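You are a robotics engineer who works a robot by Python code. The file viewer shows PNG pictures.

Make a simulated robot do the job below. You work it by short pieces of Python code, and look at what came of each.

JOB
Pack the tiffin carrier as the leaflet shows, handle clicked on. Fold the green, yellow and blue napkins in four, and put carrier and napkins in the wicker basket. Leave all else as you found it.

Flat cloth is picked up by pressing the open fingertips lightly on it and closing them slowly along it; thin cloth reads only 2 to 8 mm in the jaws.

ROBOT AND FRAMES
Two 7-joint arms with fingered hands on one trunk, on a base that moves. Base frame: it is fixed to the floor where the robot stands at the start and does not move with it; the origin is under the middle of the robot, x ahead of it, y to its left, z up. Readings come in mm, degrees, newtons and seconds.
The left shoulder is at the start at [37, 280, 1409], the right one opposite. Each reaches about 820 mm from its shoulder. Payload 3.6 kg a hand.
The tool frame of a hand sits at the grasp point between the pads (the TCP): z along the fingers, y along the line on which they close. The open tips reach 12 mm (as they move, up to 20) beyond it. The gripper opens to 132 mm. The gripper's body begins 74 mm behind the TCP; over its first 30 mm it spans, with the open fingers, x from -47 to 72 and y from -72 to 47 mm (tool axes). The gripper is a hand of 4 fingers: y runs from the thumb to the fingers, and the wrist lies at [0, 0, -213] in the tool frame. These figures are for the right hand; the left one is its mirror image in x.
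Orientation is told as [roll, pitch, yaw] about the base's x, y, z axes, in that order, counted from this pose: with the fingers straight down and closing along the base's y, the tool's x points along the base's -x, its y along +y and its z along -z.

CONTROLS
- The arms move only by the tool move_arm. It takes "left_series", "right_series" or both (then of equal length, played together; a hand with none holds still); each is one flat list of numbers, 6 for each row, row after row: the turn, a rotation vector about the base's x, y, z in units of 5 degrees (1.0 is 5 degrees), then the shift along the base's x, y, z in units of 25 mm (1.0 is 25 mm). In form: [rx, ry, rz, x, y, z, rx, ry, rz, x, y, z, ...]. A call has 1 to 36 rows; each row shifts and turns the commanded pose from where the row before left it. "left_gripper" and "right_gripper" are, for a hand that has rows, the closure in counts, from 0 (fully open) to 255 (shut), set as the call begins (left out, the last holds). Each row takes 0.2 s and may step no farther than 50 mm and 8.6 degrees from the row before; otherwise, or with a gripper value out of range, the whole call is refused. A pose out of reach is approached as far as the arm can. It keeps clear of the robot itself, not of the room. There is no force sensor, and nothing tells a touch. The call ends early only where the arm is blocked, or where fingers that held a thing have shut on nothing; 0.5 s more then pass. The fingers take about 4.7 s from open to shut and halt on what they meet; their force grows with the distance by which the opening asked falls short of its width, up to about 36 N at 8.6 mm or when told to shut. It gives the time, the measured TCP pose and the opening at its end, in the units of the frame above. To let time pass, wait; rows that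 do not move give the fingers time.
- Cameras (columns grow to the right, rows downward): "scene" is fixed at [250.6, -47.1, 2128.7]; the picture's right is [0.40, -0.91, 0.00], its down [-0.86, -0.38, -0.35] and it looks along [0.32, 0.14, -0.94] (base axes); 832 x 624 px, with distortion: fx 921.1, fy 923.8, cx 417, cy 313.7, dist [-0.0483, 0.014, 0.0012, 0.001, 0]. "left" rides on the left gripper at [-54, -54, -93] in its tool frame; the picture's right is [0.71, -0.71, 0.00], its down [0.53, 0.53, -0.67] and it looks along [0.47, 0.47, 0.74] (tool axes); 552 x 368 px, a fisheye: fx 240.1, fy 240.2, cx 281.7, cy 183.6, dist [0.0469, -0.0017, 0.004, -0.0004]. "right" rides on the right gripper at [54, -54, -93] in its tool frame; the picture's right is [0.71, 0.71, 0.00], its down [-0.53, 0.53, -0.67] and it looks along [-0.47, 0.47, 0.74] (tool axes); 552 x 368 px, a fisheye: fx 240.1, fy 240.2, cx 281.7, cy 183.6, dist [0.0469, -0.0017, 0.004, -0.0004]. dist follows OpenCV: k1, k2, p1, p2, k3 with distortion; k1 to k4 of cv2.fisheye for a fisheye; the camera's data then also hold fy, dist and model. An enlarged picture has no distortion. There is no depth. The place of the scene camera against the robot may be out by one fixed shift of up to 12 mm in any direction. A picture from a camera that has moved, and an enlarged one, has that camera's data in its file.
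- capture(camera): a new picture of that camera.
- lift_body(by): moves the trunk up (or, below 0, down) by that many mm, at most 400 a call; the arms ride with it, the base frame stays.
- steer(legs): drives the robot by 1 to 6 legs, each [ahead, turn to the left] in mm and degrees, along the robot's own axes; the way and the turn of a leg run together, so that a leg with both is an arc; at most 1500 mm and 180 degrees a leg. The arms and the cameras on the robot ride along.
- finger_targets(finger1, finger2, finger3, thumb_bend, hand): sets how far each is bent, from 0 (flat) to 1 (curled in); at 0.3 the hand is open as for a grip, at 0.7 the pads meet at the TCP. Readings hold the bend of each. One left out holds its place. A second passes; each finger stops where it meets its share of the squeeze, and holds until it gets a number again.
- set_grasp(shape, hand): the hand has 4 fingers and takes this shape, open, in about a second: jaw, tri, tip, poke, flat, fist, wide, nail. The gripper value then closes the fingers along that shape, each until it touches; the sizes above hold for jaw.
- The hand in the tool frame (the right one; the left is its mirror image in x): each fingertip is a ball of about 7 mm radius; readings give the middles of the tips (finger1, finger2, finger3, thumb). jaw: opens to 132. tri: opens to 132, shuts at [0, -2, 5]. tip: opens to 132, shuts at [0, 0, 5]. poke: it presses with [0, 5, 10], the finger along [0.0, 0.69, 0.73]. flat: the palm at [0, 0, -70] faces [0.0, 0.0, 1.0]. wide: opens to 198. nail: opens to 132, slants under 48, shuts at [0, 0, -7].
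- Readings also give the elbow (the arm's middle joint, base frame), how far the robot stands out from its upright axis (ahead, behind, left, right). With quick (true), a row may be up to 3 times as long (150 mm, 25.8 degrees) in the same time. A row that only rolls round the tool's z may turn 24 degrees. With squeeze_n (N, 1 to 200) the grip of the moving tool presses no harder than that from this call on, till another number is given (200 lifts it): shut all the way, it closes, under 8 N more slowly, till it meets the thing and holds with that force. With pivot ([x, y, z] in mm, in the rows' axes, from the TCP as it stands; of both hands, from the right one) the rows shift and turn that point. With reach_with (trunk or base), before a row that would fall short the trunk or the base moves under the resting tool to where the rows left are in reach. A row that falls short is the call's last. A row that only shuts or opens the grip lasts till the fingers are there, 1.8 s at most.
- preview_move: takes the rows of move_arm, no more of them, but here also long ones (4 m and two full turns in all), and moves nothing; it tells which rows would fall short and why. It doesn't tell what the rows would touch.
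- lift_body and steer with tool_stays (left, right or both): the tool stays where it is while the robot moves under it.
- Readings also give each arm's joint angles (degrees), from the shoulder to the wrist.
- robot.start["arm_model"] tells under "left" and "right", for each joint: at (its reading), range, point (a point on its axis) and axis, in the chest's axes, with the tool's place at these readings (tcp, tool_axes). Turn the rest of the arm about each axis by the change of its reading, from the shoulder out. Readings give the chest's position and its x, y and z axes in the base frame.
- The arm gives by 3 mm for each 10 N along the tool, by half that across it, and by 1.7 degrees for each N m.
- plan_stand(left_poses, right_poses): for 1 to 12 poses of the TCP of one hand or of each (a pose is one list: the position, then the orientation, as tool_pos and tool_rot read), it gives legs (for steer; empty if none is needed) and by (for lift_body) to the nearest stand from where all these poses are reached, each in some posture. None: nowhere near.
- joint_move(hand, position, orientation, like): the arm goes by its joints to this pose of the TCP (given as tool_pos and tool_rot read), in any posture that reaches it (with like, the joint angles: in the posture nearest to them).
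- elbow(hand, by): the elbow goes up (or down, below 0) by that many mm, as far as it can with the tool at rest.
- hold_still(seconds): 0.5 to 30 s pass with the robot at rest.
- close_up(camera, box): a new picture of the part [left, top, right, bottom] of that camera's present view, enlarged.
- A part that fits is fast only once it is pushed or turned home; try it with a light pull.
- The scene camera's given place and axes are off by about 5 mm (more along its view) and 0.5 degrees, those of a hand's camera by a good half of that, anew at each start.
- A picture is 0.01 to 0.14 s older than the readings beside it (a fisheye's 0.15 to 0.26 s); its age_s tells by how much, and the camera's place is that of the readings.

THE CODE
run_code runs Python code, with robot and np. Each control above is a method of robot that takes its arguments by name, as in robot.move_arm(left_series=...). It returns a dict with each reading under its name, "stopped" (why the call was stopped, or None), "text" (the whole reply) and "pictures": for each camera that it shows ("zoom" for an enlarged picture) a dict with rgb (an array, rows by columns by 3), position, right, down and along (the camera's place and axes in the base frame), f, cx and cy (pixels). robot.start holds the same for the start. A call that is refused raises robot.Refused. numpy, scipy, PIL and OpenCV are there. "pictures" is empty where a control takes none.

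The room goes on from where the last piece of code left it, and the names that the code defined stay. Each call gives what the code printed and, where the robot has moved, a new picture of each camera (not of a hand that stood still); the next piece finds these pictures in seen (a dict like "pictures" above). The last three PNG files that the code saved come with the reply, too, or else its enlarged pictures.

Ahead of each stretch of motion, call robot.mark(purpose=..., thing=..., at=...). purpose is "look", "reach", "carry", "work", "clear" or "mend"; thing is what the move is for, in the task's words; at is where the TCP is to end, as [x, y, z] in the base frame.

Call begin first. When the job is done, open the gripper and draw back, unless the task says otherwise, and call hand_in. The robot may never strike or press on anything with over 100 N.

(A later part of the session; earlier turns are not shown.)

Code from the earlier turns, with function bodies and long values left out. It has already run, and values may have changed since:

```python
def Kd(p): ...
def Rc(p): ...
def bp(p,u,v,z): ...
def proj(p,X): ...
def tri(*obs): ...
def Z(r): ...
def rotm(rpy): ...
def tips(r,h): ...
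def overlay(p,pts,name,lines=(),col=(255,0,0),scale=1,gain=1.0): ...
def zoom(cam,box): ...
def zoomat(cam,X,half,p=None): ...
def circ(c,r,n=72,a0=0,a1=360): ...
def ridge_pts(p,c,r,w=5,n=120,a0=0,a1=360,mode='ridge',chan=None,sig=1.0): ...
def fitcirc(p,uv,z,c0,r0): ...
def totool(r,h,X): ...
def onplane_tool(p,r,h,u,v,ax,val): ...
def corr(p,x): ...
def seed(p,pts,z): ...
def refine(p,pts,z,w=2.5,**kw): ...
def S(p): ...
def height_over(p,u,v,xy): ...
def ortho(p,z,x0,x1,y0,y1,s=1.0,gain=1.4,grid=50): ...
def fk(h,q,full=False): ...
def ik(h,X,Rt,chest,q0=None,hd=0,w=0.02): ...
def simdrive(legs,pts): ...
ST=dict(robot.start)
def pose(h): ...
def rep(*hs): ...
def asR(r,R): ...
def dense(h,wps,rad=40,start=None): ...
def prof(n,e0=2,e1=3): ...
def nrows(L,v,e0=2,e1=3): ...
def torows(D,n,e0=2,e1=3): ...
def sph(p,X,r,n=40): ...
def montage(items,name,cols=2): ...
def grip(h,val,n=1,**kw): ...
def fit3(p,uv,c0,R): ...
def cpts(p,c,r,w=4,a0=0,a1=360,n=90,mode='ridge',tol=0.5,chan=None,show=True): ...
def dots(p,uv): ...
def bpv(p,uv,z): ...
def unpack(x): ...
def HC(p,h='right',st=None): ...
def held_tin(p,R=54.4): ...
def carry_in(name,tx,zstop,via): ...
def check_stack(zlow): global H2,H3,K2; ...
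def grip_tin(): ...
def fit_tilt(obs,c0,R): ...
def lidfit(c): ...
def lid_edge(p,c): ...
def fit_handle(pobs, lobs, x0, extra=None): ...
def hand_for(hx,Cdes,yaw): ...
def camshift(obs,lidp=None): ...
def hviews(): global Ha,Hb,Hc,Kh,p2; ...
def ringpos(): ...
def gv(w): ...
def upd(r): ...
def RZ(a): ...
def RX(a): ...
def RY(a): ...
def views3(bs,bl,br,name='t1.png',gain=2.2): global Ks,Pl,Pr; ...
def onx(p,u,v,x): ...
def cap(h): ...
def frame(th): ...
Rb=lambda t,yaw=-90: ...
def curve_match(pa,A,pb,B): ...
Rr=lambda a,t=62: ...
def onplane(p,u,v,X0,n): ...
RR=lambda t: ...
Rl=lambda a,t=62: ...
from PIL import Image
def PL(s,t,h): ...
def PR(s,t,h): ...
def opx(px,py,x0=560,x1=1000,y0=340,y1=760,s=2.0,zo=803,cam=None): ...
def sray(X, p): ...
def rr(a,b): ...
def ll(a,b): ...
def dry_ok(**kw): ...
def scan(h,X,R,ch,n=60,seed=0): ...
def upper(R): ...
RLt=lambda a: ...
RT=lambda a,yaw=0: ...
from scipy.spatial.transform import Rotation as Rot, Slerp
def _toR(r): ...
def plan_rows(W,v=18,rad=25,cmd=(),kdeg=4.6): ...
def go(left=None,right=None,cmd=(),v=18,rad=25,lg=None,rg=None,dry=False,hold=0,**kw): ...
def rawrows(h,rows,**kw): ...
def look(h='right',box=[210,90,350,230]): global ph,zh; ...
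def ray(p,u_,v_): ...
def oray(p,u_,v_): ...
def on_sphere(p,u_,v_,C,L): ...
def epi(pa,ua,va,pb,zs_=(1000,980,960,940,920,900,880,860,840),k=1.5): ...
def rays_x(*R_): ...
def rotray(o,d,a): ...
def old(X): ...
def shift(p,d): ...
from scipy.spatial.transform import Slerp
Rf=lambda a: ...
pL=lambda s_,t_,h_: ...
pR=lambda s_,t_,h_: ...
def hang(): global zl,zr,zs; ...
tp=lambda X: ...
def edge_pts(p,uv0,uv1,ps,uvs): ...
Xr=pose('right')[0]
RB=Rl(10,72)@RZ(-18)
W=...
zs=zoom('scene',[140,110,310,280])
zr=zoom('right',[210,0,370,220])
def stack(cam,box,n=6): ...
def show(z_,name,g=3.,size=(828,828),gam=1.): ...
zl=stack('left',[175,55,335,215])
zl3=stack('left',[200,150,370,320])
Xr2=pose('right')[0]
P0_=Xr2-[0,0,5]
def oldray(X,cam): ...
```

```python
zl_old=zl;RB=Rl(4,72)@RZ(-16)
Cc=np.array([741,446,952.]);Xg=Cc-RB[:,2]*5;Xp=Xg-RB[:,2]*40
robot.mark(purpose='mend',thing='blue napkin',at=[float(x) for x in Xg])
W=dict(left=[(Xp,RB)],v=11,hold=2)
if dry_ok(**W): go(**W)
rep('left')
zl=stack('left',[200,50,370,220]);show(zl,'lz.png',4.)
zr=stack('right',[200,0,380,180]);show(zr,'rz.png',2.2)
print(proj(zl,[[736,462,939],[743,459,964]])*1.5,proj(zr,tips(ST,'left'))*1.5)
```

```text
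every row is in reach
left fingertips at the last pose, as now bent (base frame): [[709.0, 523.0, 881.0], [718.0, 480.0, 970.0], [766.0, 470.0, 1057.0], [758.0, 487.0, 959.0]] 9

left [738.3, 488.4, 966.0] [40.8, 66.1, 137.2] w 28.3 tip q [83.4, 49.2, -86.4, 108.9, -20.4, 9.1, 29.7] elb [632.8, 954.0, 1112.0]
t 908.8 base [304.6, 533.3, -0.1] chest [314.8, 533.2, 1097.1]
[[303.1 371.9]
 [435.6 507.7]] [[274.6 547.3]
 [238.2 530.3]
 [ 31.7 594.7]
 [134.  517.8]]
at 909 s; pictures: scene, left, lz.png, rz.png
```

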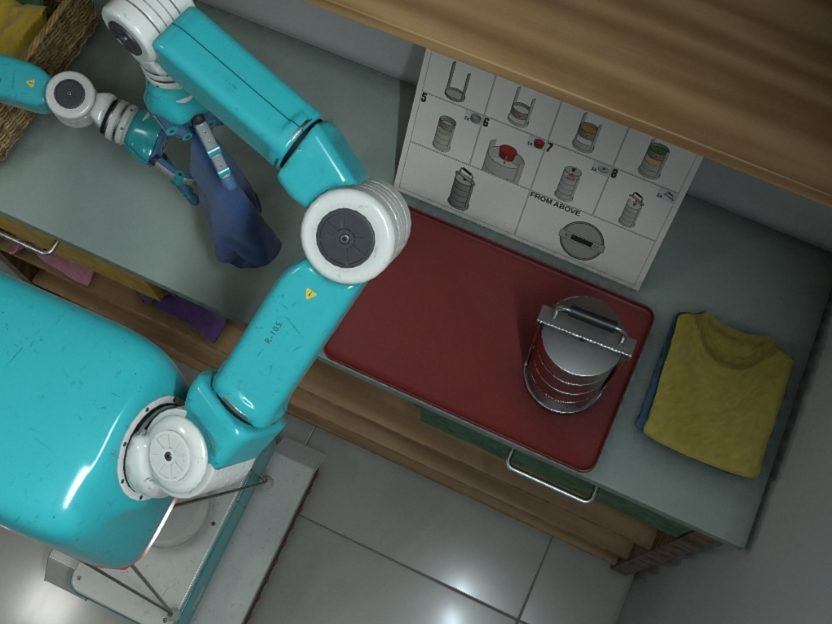

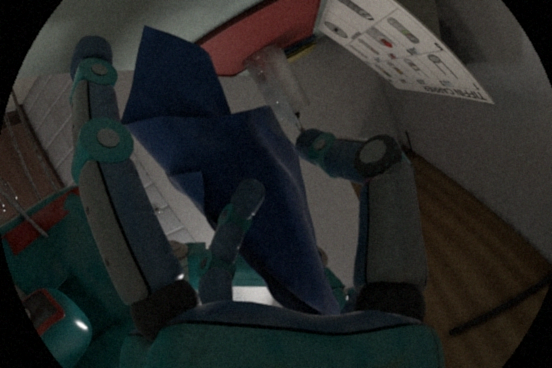

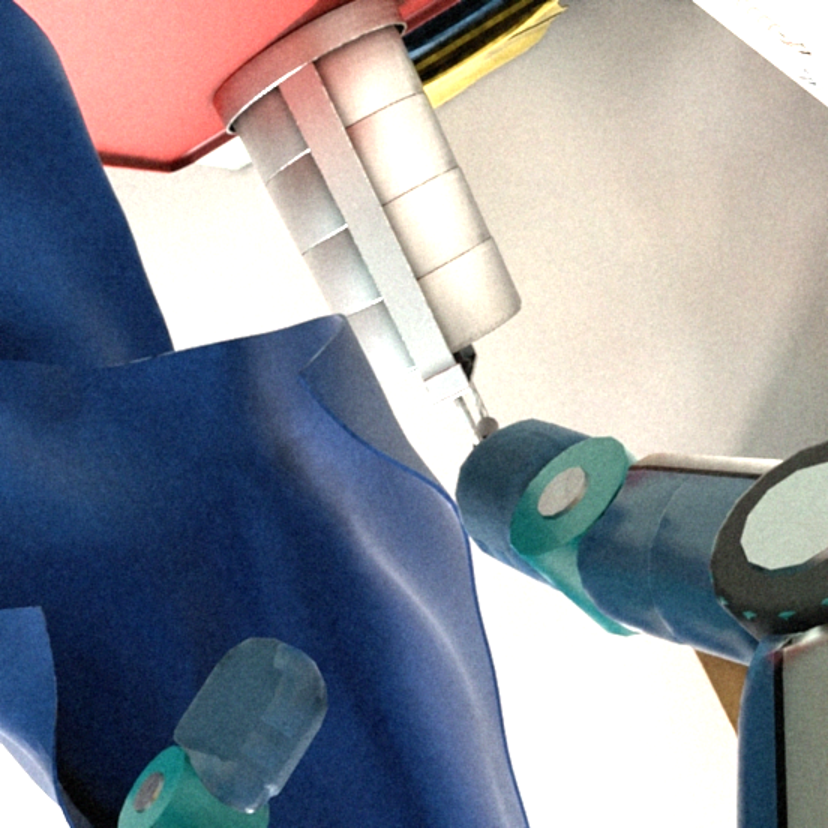

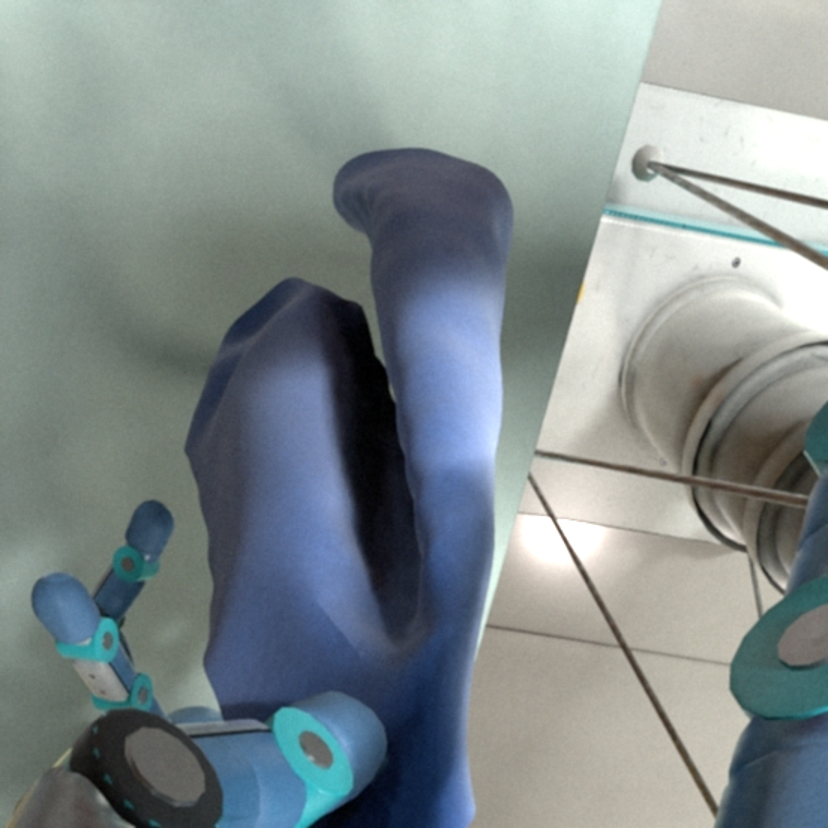

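```python
for a_,b_ in (((622,235),(300,376)),((735,355),(455,505)),((636,207),(343,316))):
    print(tri((zl_old,a_[0]/1.5,a_[1]/1.5),(zl,b_[0]/1.5,b_[1]/1.5)))
Cc=np.array([742,446,952.]);Xg=Cc-RB[:,2]*5
go(left=[(Xg,RB)],v=9,hold=1)
rep('left')
zl=stack('left',[200,80,370,250]);show(zl,'lz.png',4.)
zr=stack('right',[200,0,380,180]);show(zr,'rz.png',2.2)
print(proj(zl,[[736,462,939],[745,459,964]])*1.5,proj(zr,tips(ST,'left'))*1.5)
```

```text
(array([735.7, 463.4, 939.2]), [0.0, 0.0])
(array([745.4, 458.2, 964.7]), [0.4, 0.4])
(array([741. , 443.3, 936.1]), [0.4, 0.4])
left [741.5, 450.8, 953.2] [40.9, 66.1, 137.3] w 28.3 tip q [84.2, 42.1, -87.6, 104.2, -20.4, 6.6, 29.9] elb [647.9, 919.0, 1103.0]
t 910.7 base [304.6, 533.3, -0.1] chest [314.8, 533.3, 1097.1]
[[272.3 400.2]
 [463.7 555.7]] [[276.8 455.5]
 [239.  408.2]
 [ 18.  435. ]
 [129.4 398.1]]
at 911 s; pictures: scene, left, lz.png, rz.png
```

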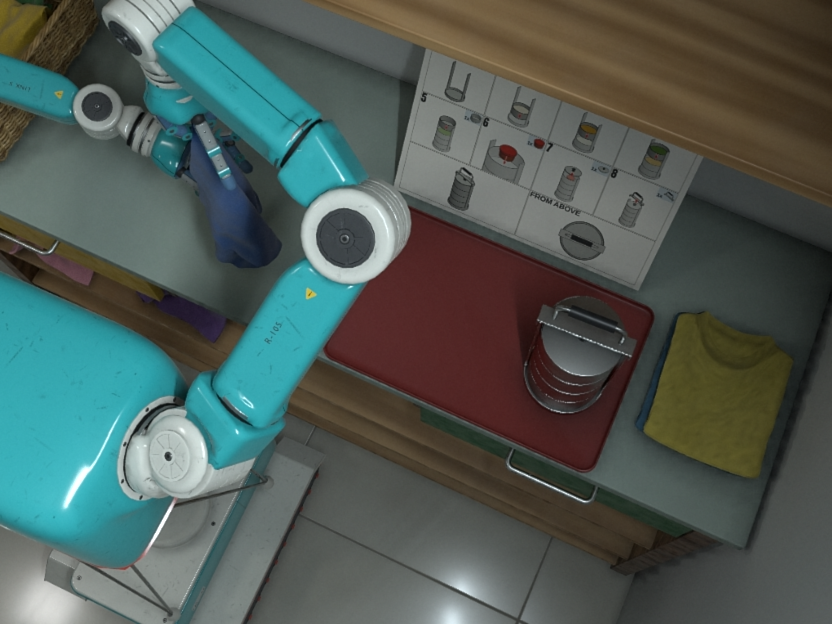

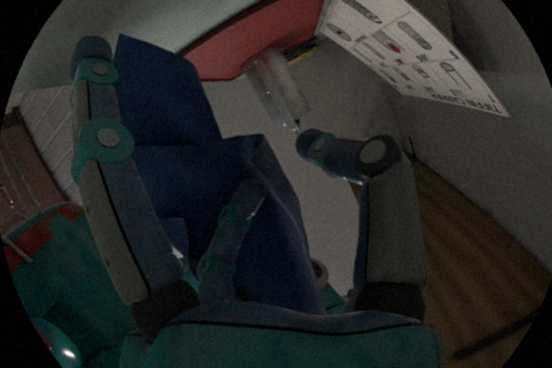

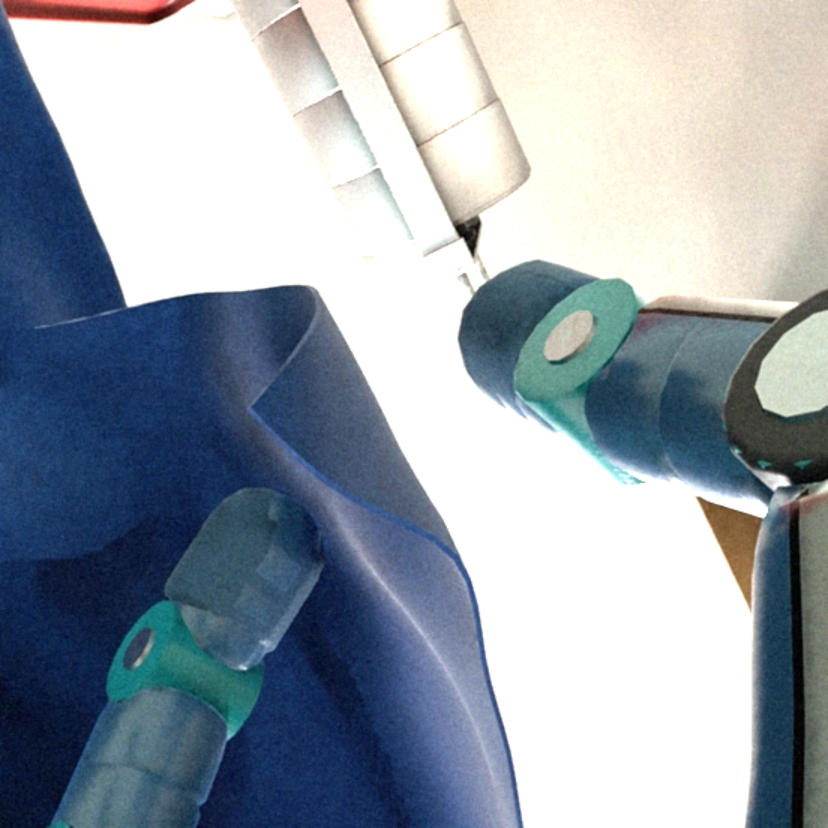

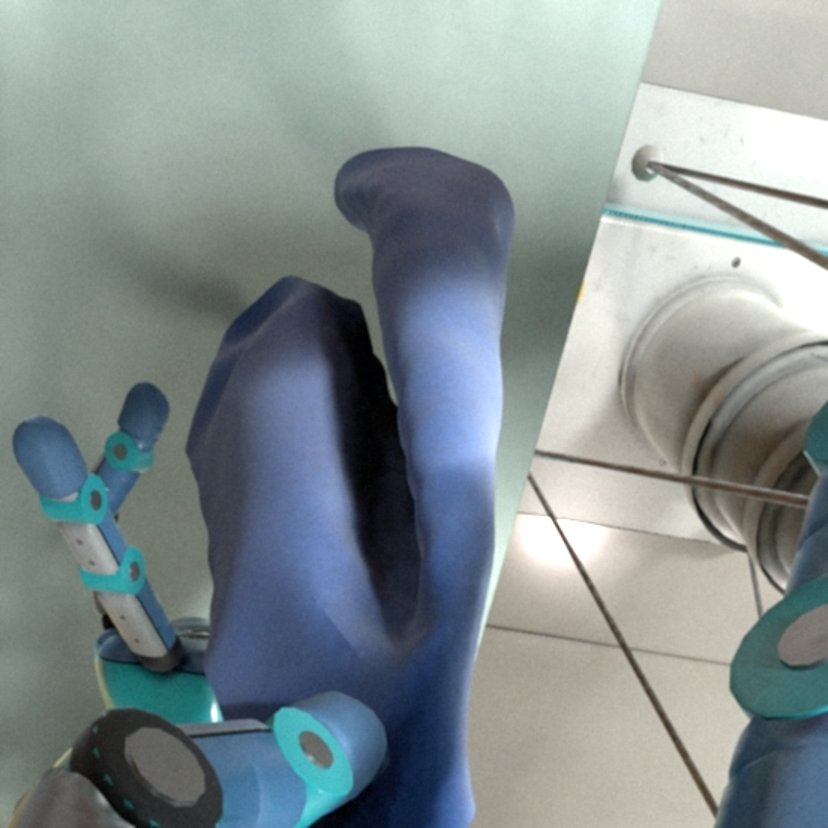

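```python
robot.mark(purpose='mend',thing='blue napkin',at=[645,655,1105])
grip('left',255,n=1,squeeze_n=25)
zl=stack('left',[200,80,370,250],3);show(zl,'lz.png',4.)
XR0=pose('right')[0];XL0,RL0=pose('left');XR1=np.array([645,415,1108.]);d0=XL0-XR0;L0=np.linalg.norm(d0);d0/=L0;print(L0)
sl=Slerp([0,1],Rot.from_matrix([RL0,rotm([0,0,90])]));RR1=RX(20)@rotm([0,0,90]);slr=Slerp([0,1],Rot.from_matrix([pose('right')[1],RR1]))
d1=np.array([0,1.,0]);om=np.arccos(d0@d1);WL=[];WR=[]
for t in (0.2,0.4,0.6,0.8,1.0):
    d=(np.sin((1-t)*om)*d0+np.sin(t*om)*d1)/np.sin(om);xr=XR0+(XR1-XR0)*t
    WR.append((xr,slr(t).as_matrix()));WL.append((xr+d*(L0+(236-L0)*t-10*np.sin(np.pi*t)**0.5),sl(t).as_matrix()))
W=dict(left=WL,right=WR,v=15,rad=20,hold=2)
print(dry_ok(**W))
```

```text
241.0779541973924
every row is in reach
left fingertips at the last pose, as now bent (base frame): [[645.0, 741.0, 1113.0], [642.0, 651.0, 1100.0], [644.0, 561.0, 1113.0], [652.0, 651.0, 1101.0]]
right fingertips at the last pose, as now bent (base frame): [[645.0, 338.0, 1079.0], [642.0, 417.0, 1104.0], [645.0, 494.0, 1136.0], [650.0, 417.0, 1104.0]] 27

True
at 913 s; pictures: scene, left, lz.png
```

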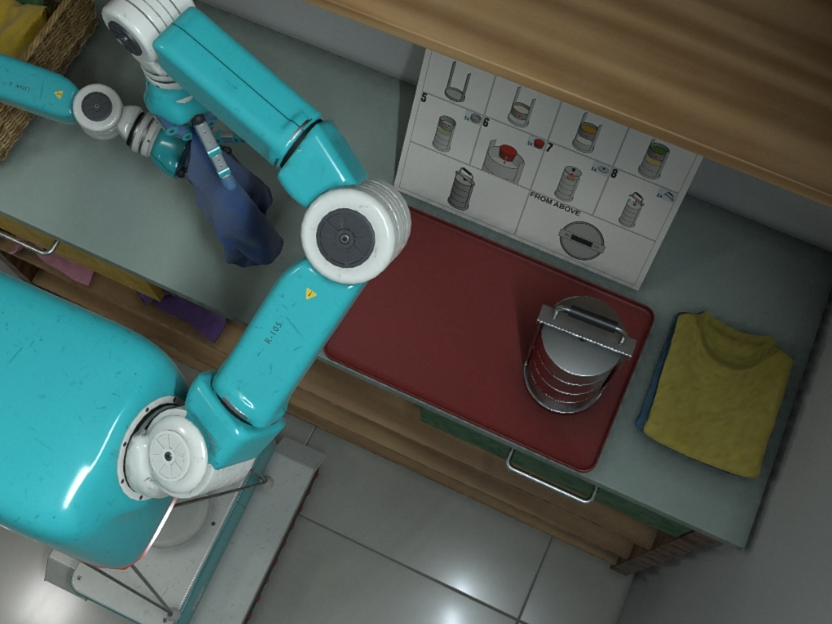

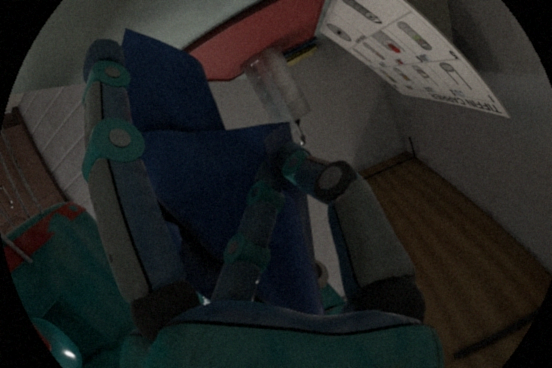

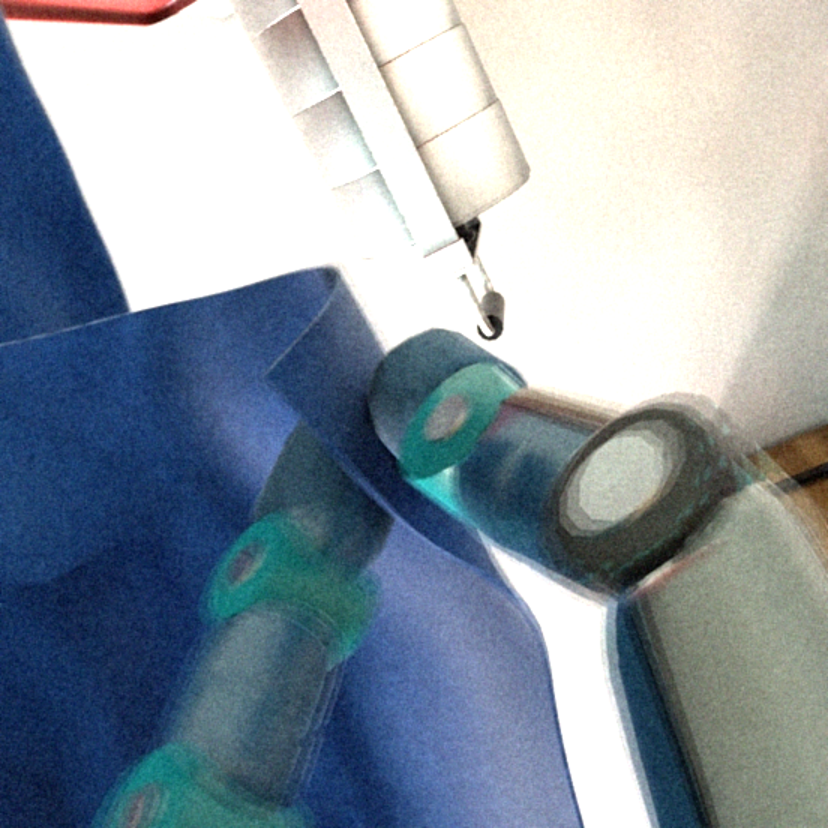

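```python
go(**W)
rep('left','right')
zs=zoom('scene',[40,70,340,300]);Image.fromarray(np.clip(zs['rgb']*1.5,0,255).astype('uint8')).save('sz.png')
zl=stack('left',[230,60,470,300],2);show(zl,'lz.png',2.4)
zr=stack('right',[150,15,370,255],2);show(zr,'rz.png',2.2)
```

```text
left [644.4, 650.5, 1108.5] [-0.1, -0.3, 89.8] w 0.0 tip q [152.6, 52.3, -118.2, 111.6, -34.9, 70.7, 61.2] elb [494.0, 886.7, 1395.9]
right [644.6, 416.4, 1108.7] [0.2, -20.4, 89.8] w 0.0 tip q [102.2, 65.1, -58.2, 118.7, 122.9, -82.5, -97.9] elb [578.9, 71.0, 1232.9]
t 922.1 base [304.6, 533.3, -0.1] chest [314.3, 533.3, 1097.4]
at 923 s; pictures: scene, right, left, sz.png, lz.png, rz.png
```

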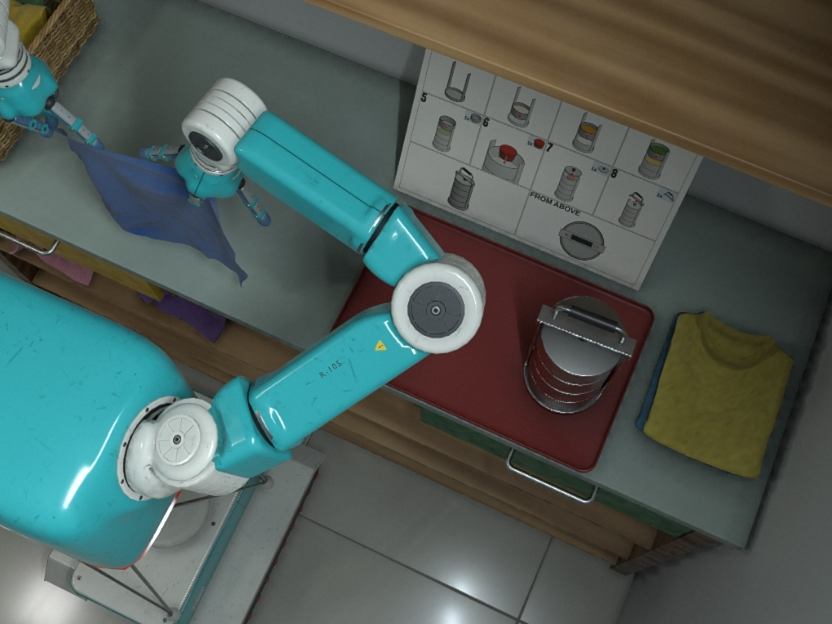

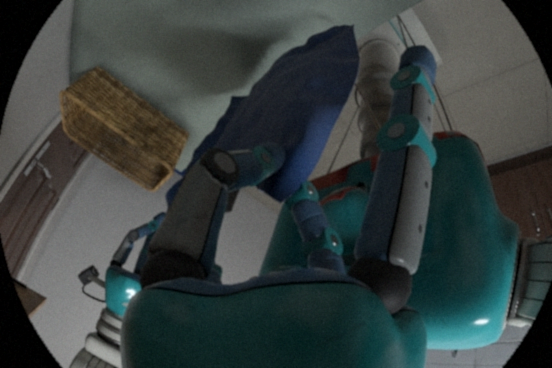

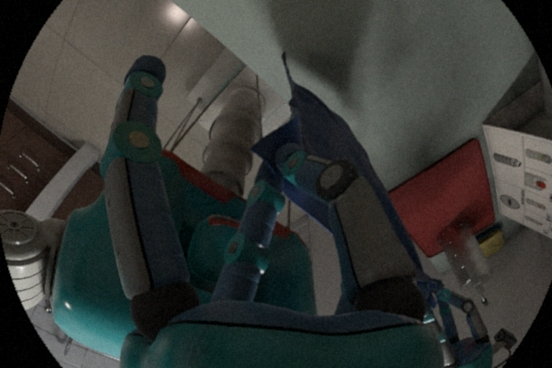

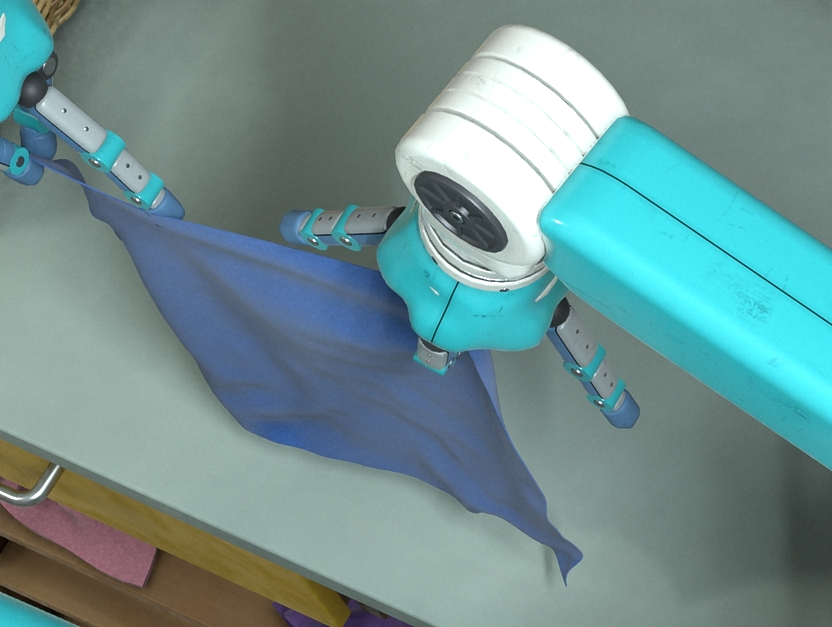

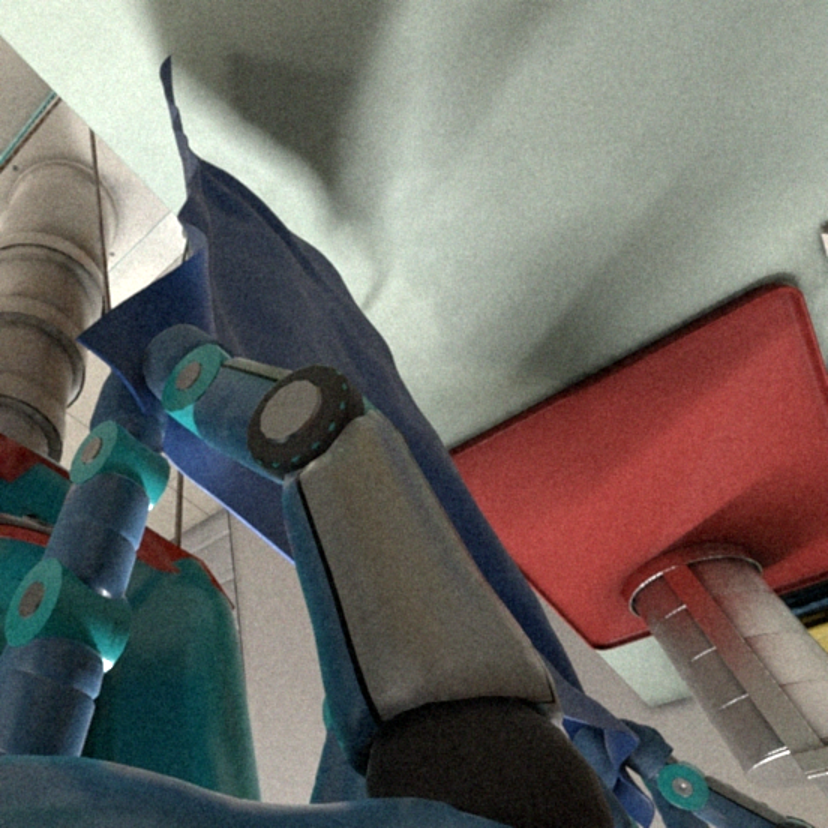

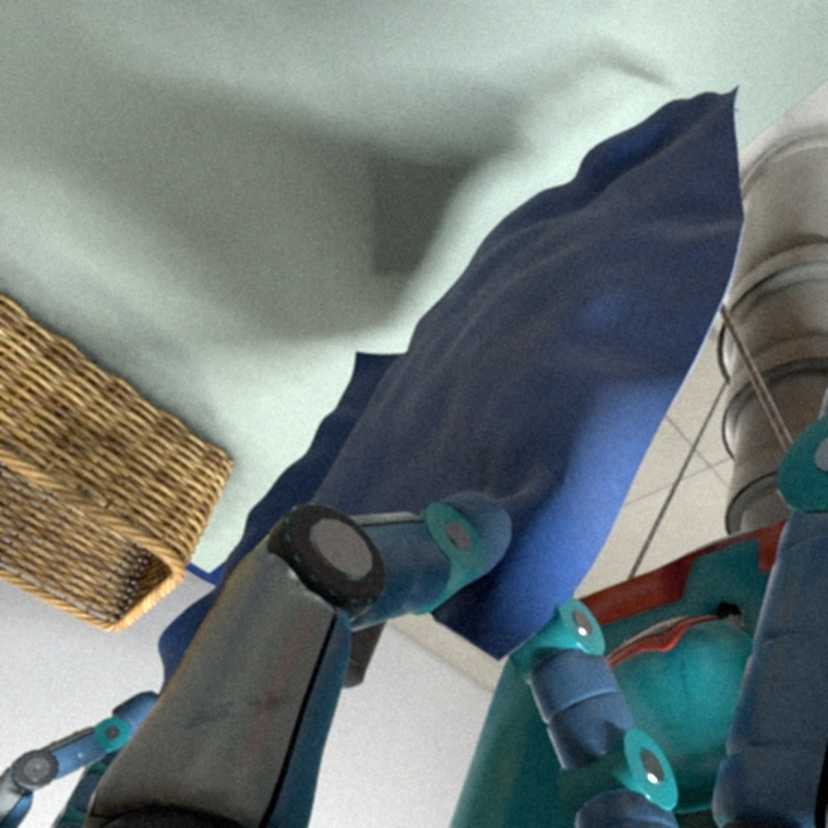

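```python
print('B',tri((zl,168/1.5,57/1.5),(zr,357/1.5,352/1.5)))
print('G',tri((shift(zs,[2,3,0]),566,586),(zr,738/1.5,87/1.5)))
print('fold',[bp(shift(zs,[4,3,0]),250,430,z_) for z_ in (835,845,855)])
```

```text
B (array([650.1, 653.7, 838.5]), [2.8, 2.8])
G (array([618.2, 399.5, 861.7]), [0.0, 0.0])
fold [array([640.3, 620.1, 835. ]), array([637.4, 615. , 845. ]), array([634.4, 609.8, 855. ])]
at 923 s; pictures: none, as the robot has not moved
```

```python
robot.mark(purpose='mend',thing='blue napkin',at=[922,654,884])
P_=[(645,1062,0),(700,1045,0),(770,985,2),(885,888,6),(922,884,8)]
W=dict(left=[([x_,654,z_],RY(-a_)@rotm([0,0,90])) for x_,z_,a_ in P_],right=[([x_,417,z_],RY(-a_)@RX(18)@rotm([0,0,90])) for x_,z_,a_ in P_],v=17,rad=25,hold=1)
if dry_ok(**W): go(**W)
rep('left','right')
s=robot.capture(camera='scene')['pictures']['scene']
ortho(s,803,620,960,330,720,2.5,gain=1.6).save('o.png')
pl=cap('left');pr=cap('right')
Image.fromarray(np.clip(np.vstack([pl['rgb'],pr['rgb']])*1.6,0,255).astype('uint8')).resize((828,1104)).save('h.png')
a=ortho(pr,803,620,920,330,720,1.7,gain=2.2);b=ortho(pl,803,620,920,330,720,1.7,gain=2.2)
Image.fromarray(np.vstack([np.array(a),np.array(b)])).save('o2.png')
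```

```text
every row is in reach
left fingertips at the last pose, as now bent (base frame): [[923.0, 730.0, 880.0], [920.0, 654.0, 874.0], [923.0, 578.0, 880.0], [931.0, 654.0, 878.0]]
right fingertips at the last pose, as now bent (base frame): [[926.0, 338.0, 857.0], [920.0, 418.0, 878.0], [919.0, 496.0, 908.0], [928.0, 418.0, 879.0]] 26

left [922.2, 653.1, 882.5] [-7.8, 0.1, 90.0] w 0.0 tip q [109.2, 24.0, -122.4, 54.6, -49.2, 59.6, 37.7] elb [658.0, 794.0, 1194.1]
right [921.8, 417.7, 882.7] [-8.2, -17.7, 92.9] w 0.0 tip q [84.2, 35.3, -72.0, 60.7, 97.0, -70.3, -141.5] elb [658.9, 182.2, 1098.0]
t 928.0 base [304.6, 533.3, -0.1] chest [315.5, 532.9, 1096.6]
at 929 s; pictures: scene, right, left, o.png, h.png, o2.png
```

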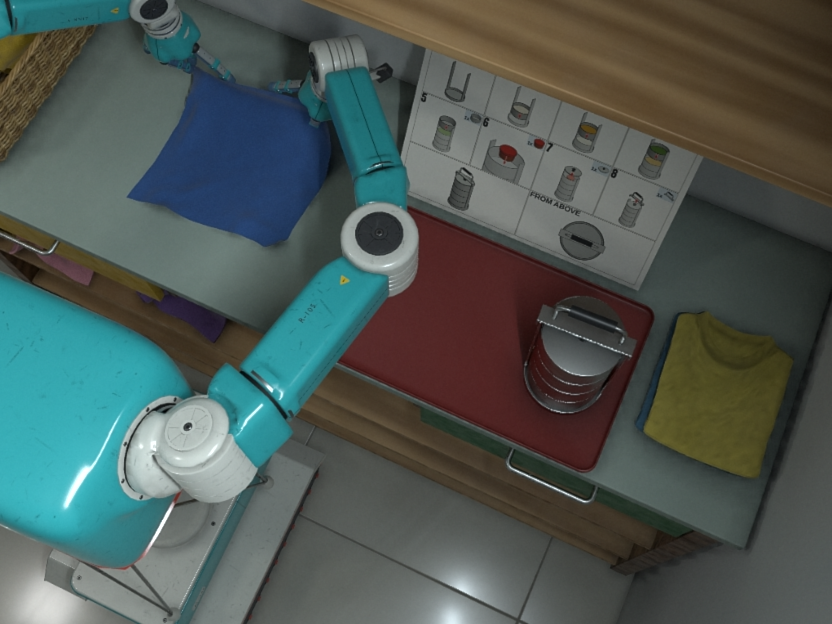

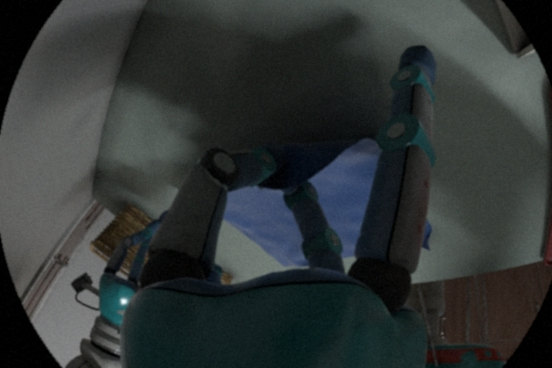

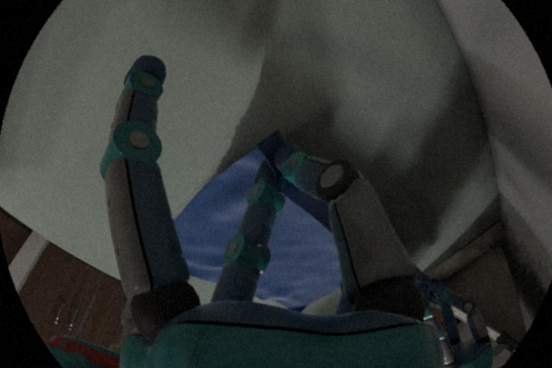

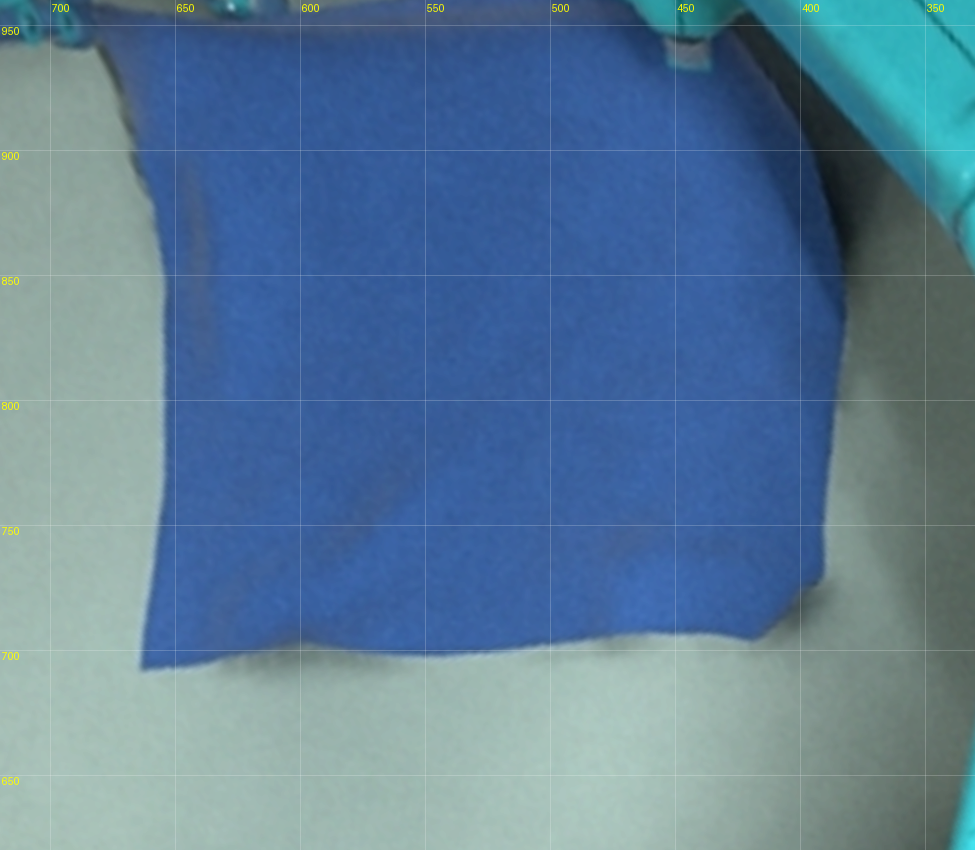

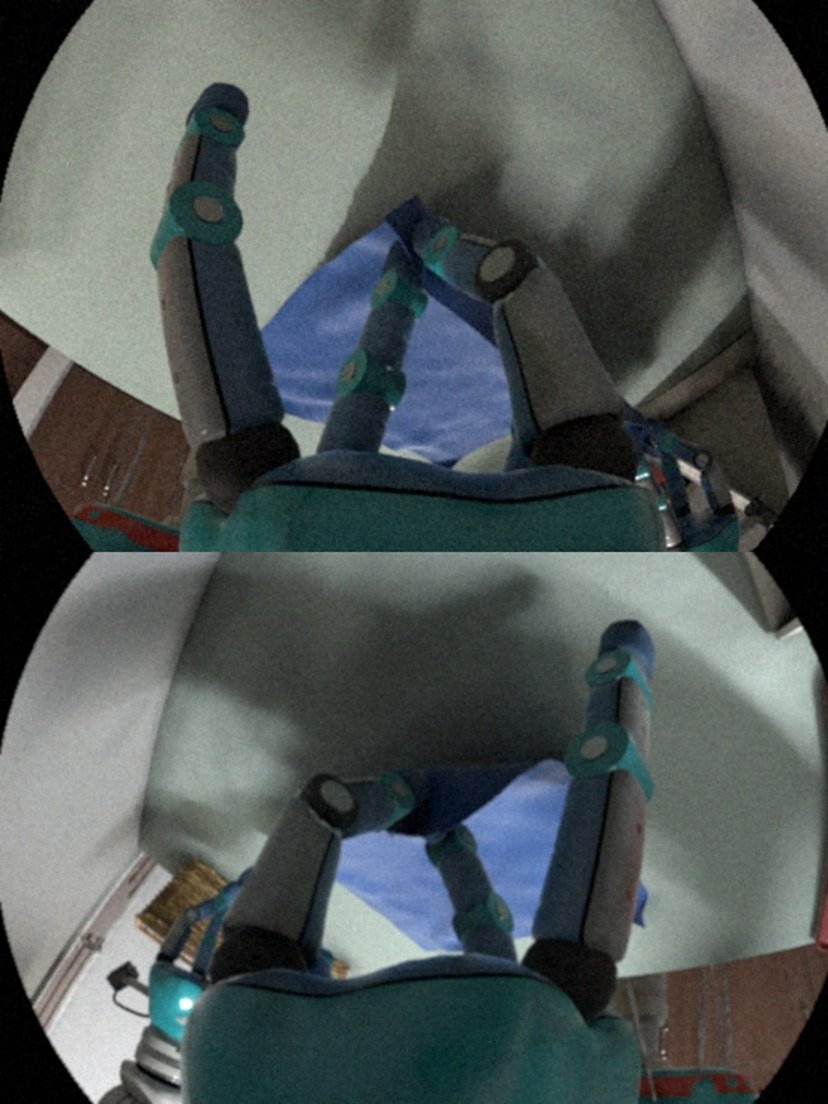

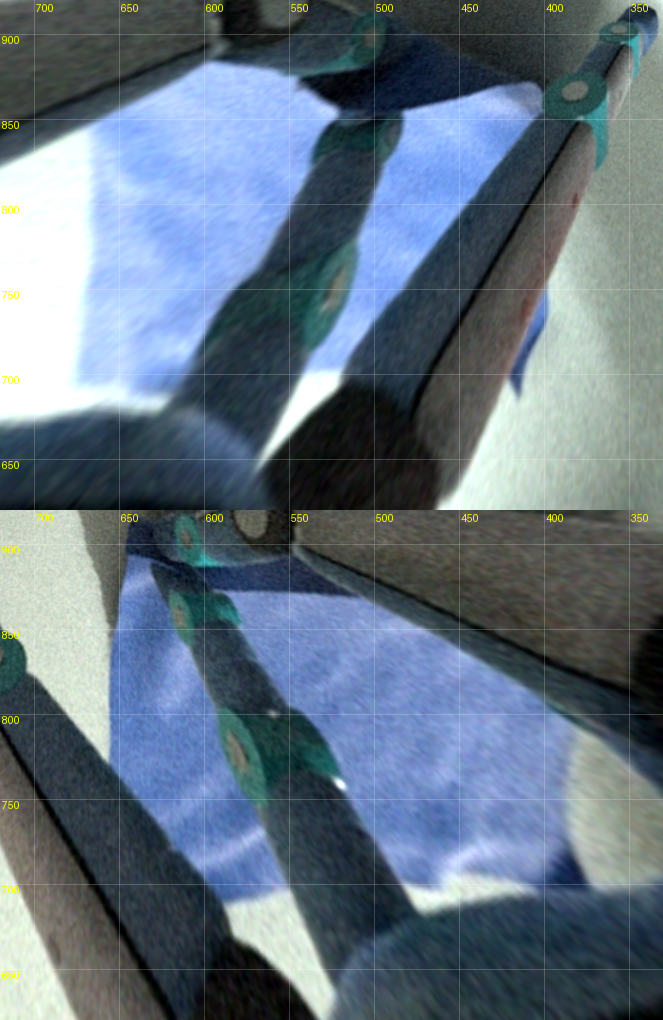

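```python
arc=[(188,106,8,17,651),(137,117,10,15,648),(88,98,13,13,644),(57,68,17,11,641),(42,44,20,9,639)]
W=dict(left=[([696+s_,y_,801+h_],RY(-a_)@rotm([0,0,90])) for s_,h_,a_,r_,y_ in arc],
       right=[([708+s_,y_-237,801+h_],RY(-a_)@RX(r_)@rotm([0,0,90])) for s_,h_,a_,r_,y_ in arc],v=14,rad=25,hold=1)
robot.mark(purpose='work',thing='blue napkin',at=[724,638,822])
if dry_ok(**W): go(**W)
rep('left','right')
def both(x0=650,x1=890,y0=350,y1=700):
    global pl,pr,zl,zr,zs
    pl=cap('left');pr=cap('right')
    zl=stack('left',[220,0,490,270],2);show(zl,'lz.png',2.6)
    zr=stack('right',[110,0,380,270],2);show(zr,'rz.png',2.4)
    zs=zoom('scene',[100,90,360,290])
    a=ortho(pr,803,x0,x1,y0,y1,2.0,gain=2.2);b=ortho(pl,803,x0,x1,y0,y1,2.0,gain=2.2);c=ortho(shift(zs,[4,3,0]),803,x0,x1,y0,y1,2.0,gain=1.8)
    Image.fromarray(np.vstack([np.array(a),np.array(b),np.array(c)])).save('o.png')
both()
```

```text
every row is in reach
left fingertips at the last pose, as now bent (base frame): [[740.0, 716.0, 843.0], [738.0, 640.0, 837.0], [740.0, 564.0, 842.0], [748.0, 640.0, 842.0]]
right fingertips at the last pose, as now bent (base frame): [[755.0, 319.0, 833.0], [750.0, 401.0, 840.0], [747.0, 483.0, 857.0], [756.0, 401.0, 843.0]] 19

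left [737.7, 638.8, 846.2] [-20.0, 0.0, 89.6] w 0.0 tip q [123.2, 31.6, -127.4, 117.4, -103.9, 39.4, 112.8] elb [627.1, 813.9, 1276.1]
right [750.3, 401.5, 845.8] [-20.8, -8.7, 93.0] w 0.0 tip q [80.6, 53.2, -82.8, 121.0, 62.2, -67.7, -90.4] elb [620.9, 91.1, 1108.0]
t 932.7 base [304.6, 533.3, -0.1] chest [314.8, 533.1, 1096.4]
at 933 s; pictures: scene, right, left, lz.png, rz.png, o.png
```

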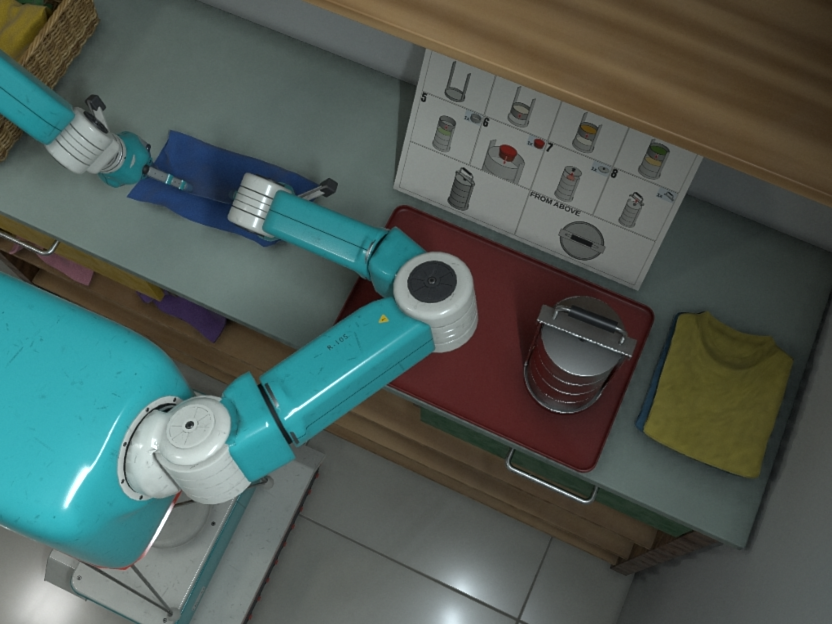

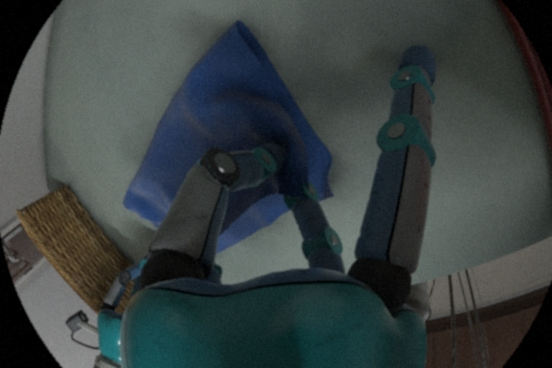

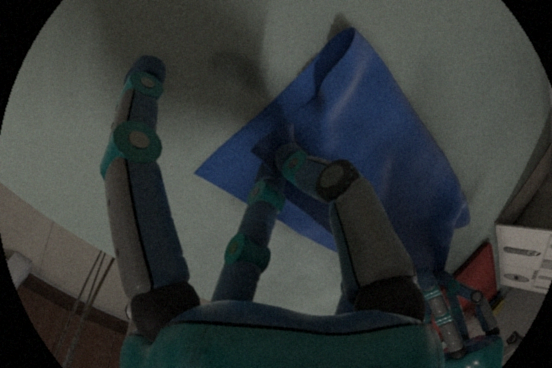

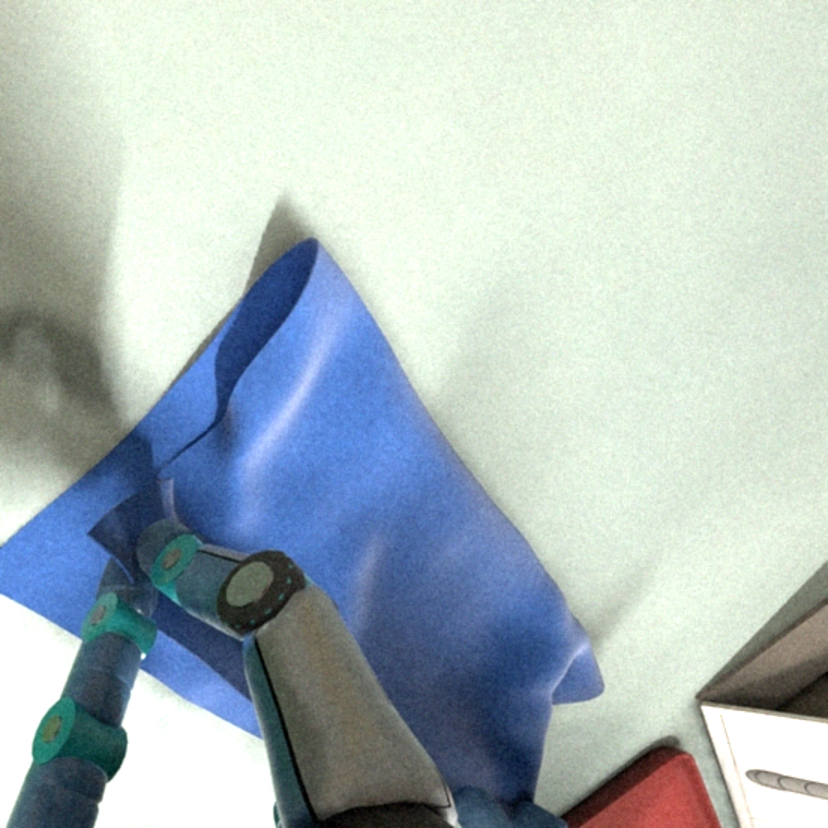

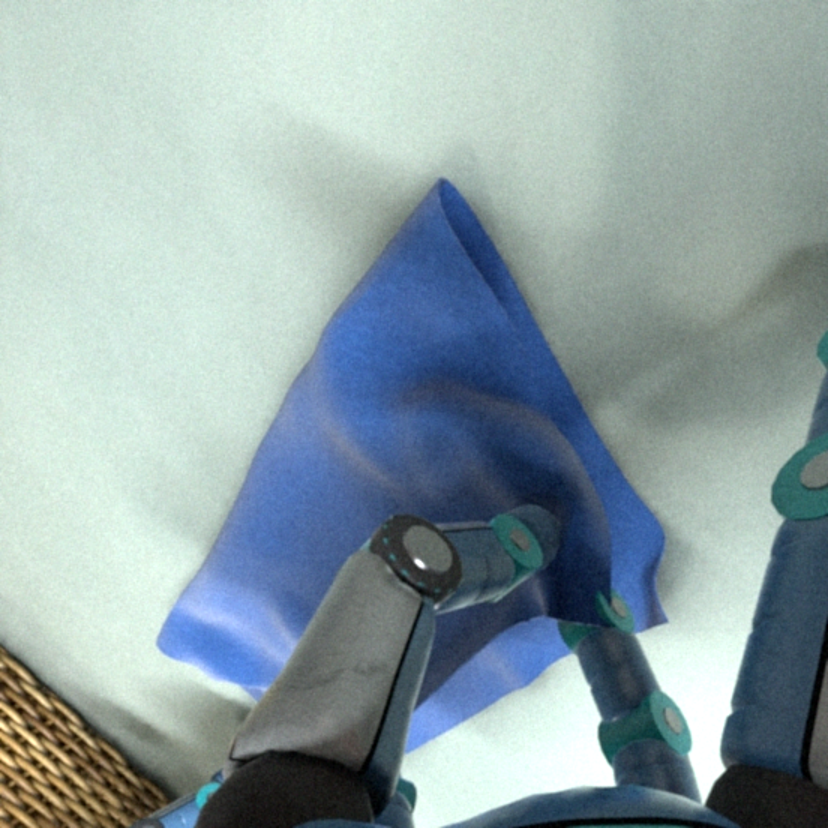

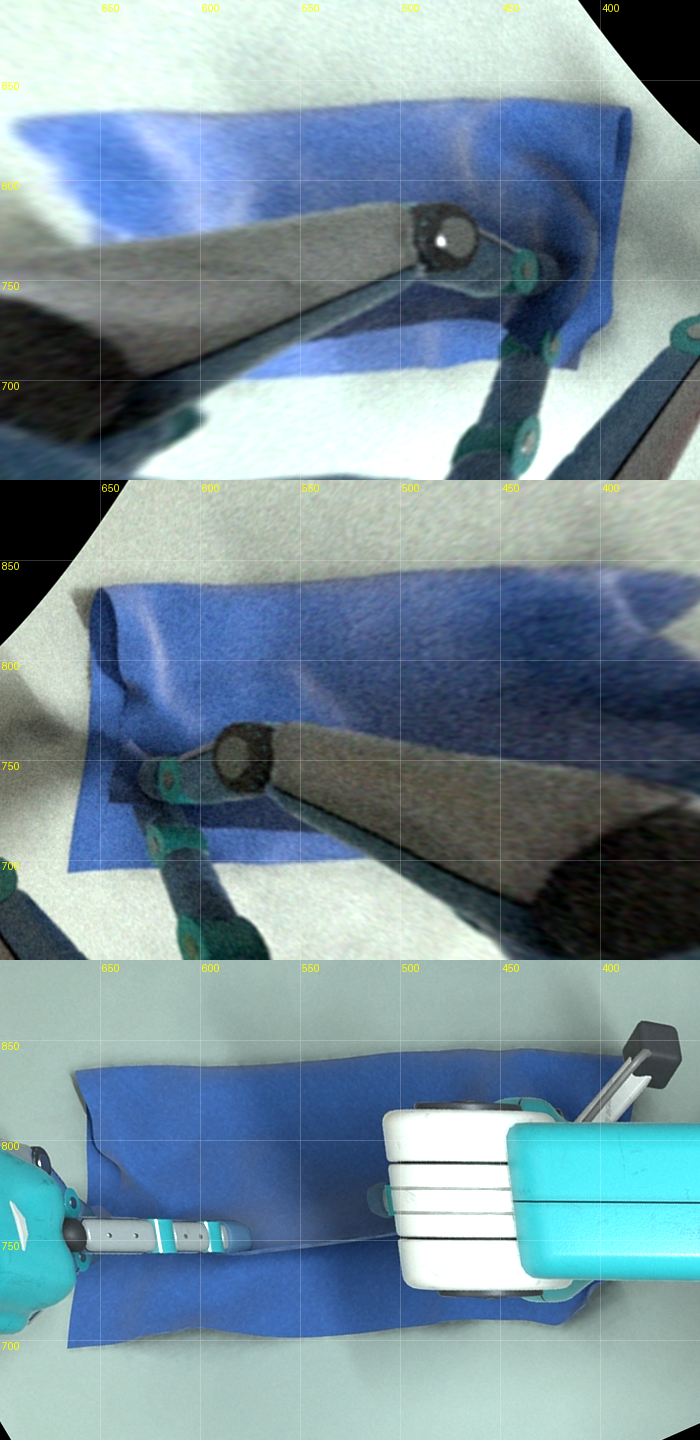

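```python
RL_=RY(-20)@rotm([0,0,90]);RR_=RY(-20)@RX(4)@rotm([0,0,90])
go(left=[([727,640,824],RL_)],right=[([739,403,824],RR_)],v=7)
robot.mark(purpose='clear',thing='blue napkin',at=[690,660,890])
upd(robot.move_arm(left_series=[0]*6,right_series=[0]*6,left_gripper=gv(28),right_gripper=gv(28)))
rep('left','right')
both()
```

```text
left [728.1, 641.2, 823.5] [-20.3, -0.1, 90.1] w 29.0 tip q [120.4, 29.8, -128.1, 118.4, -110.7, 40.3, 119.9] elb [635.1, 809.0, 1260.0]
right [739.7, 402.1, 823.6] [-20.1, -3.5, 91.4] w 29.3 tip q [80.5, 48.8, -85.6, 120.3, 59.4, -73.0, -86.3] elb [632.0, 109.9, 1098.0]
t 935.6 base [304.6, 533.3, -0.1] chest [314.8, 533.0, 1097.2]
at 936 s; pictures: scene, right, left, lz.png, rz.png, o.png
```

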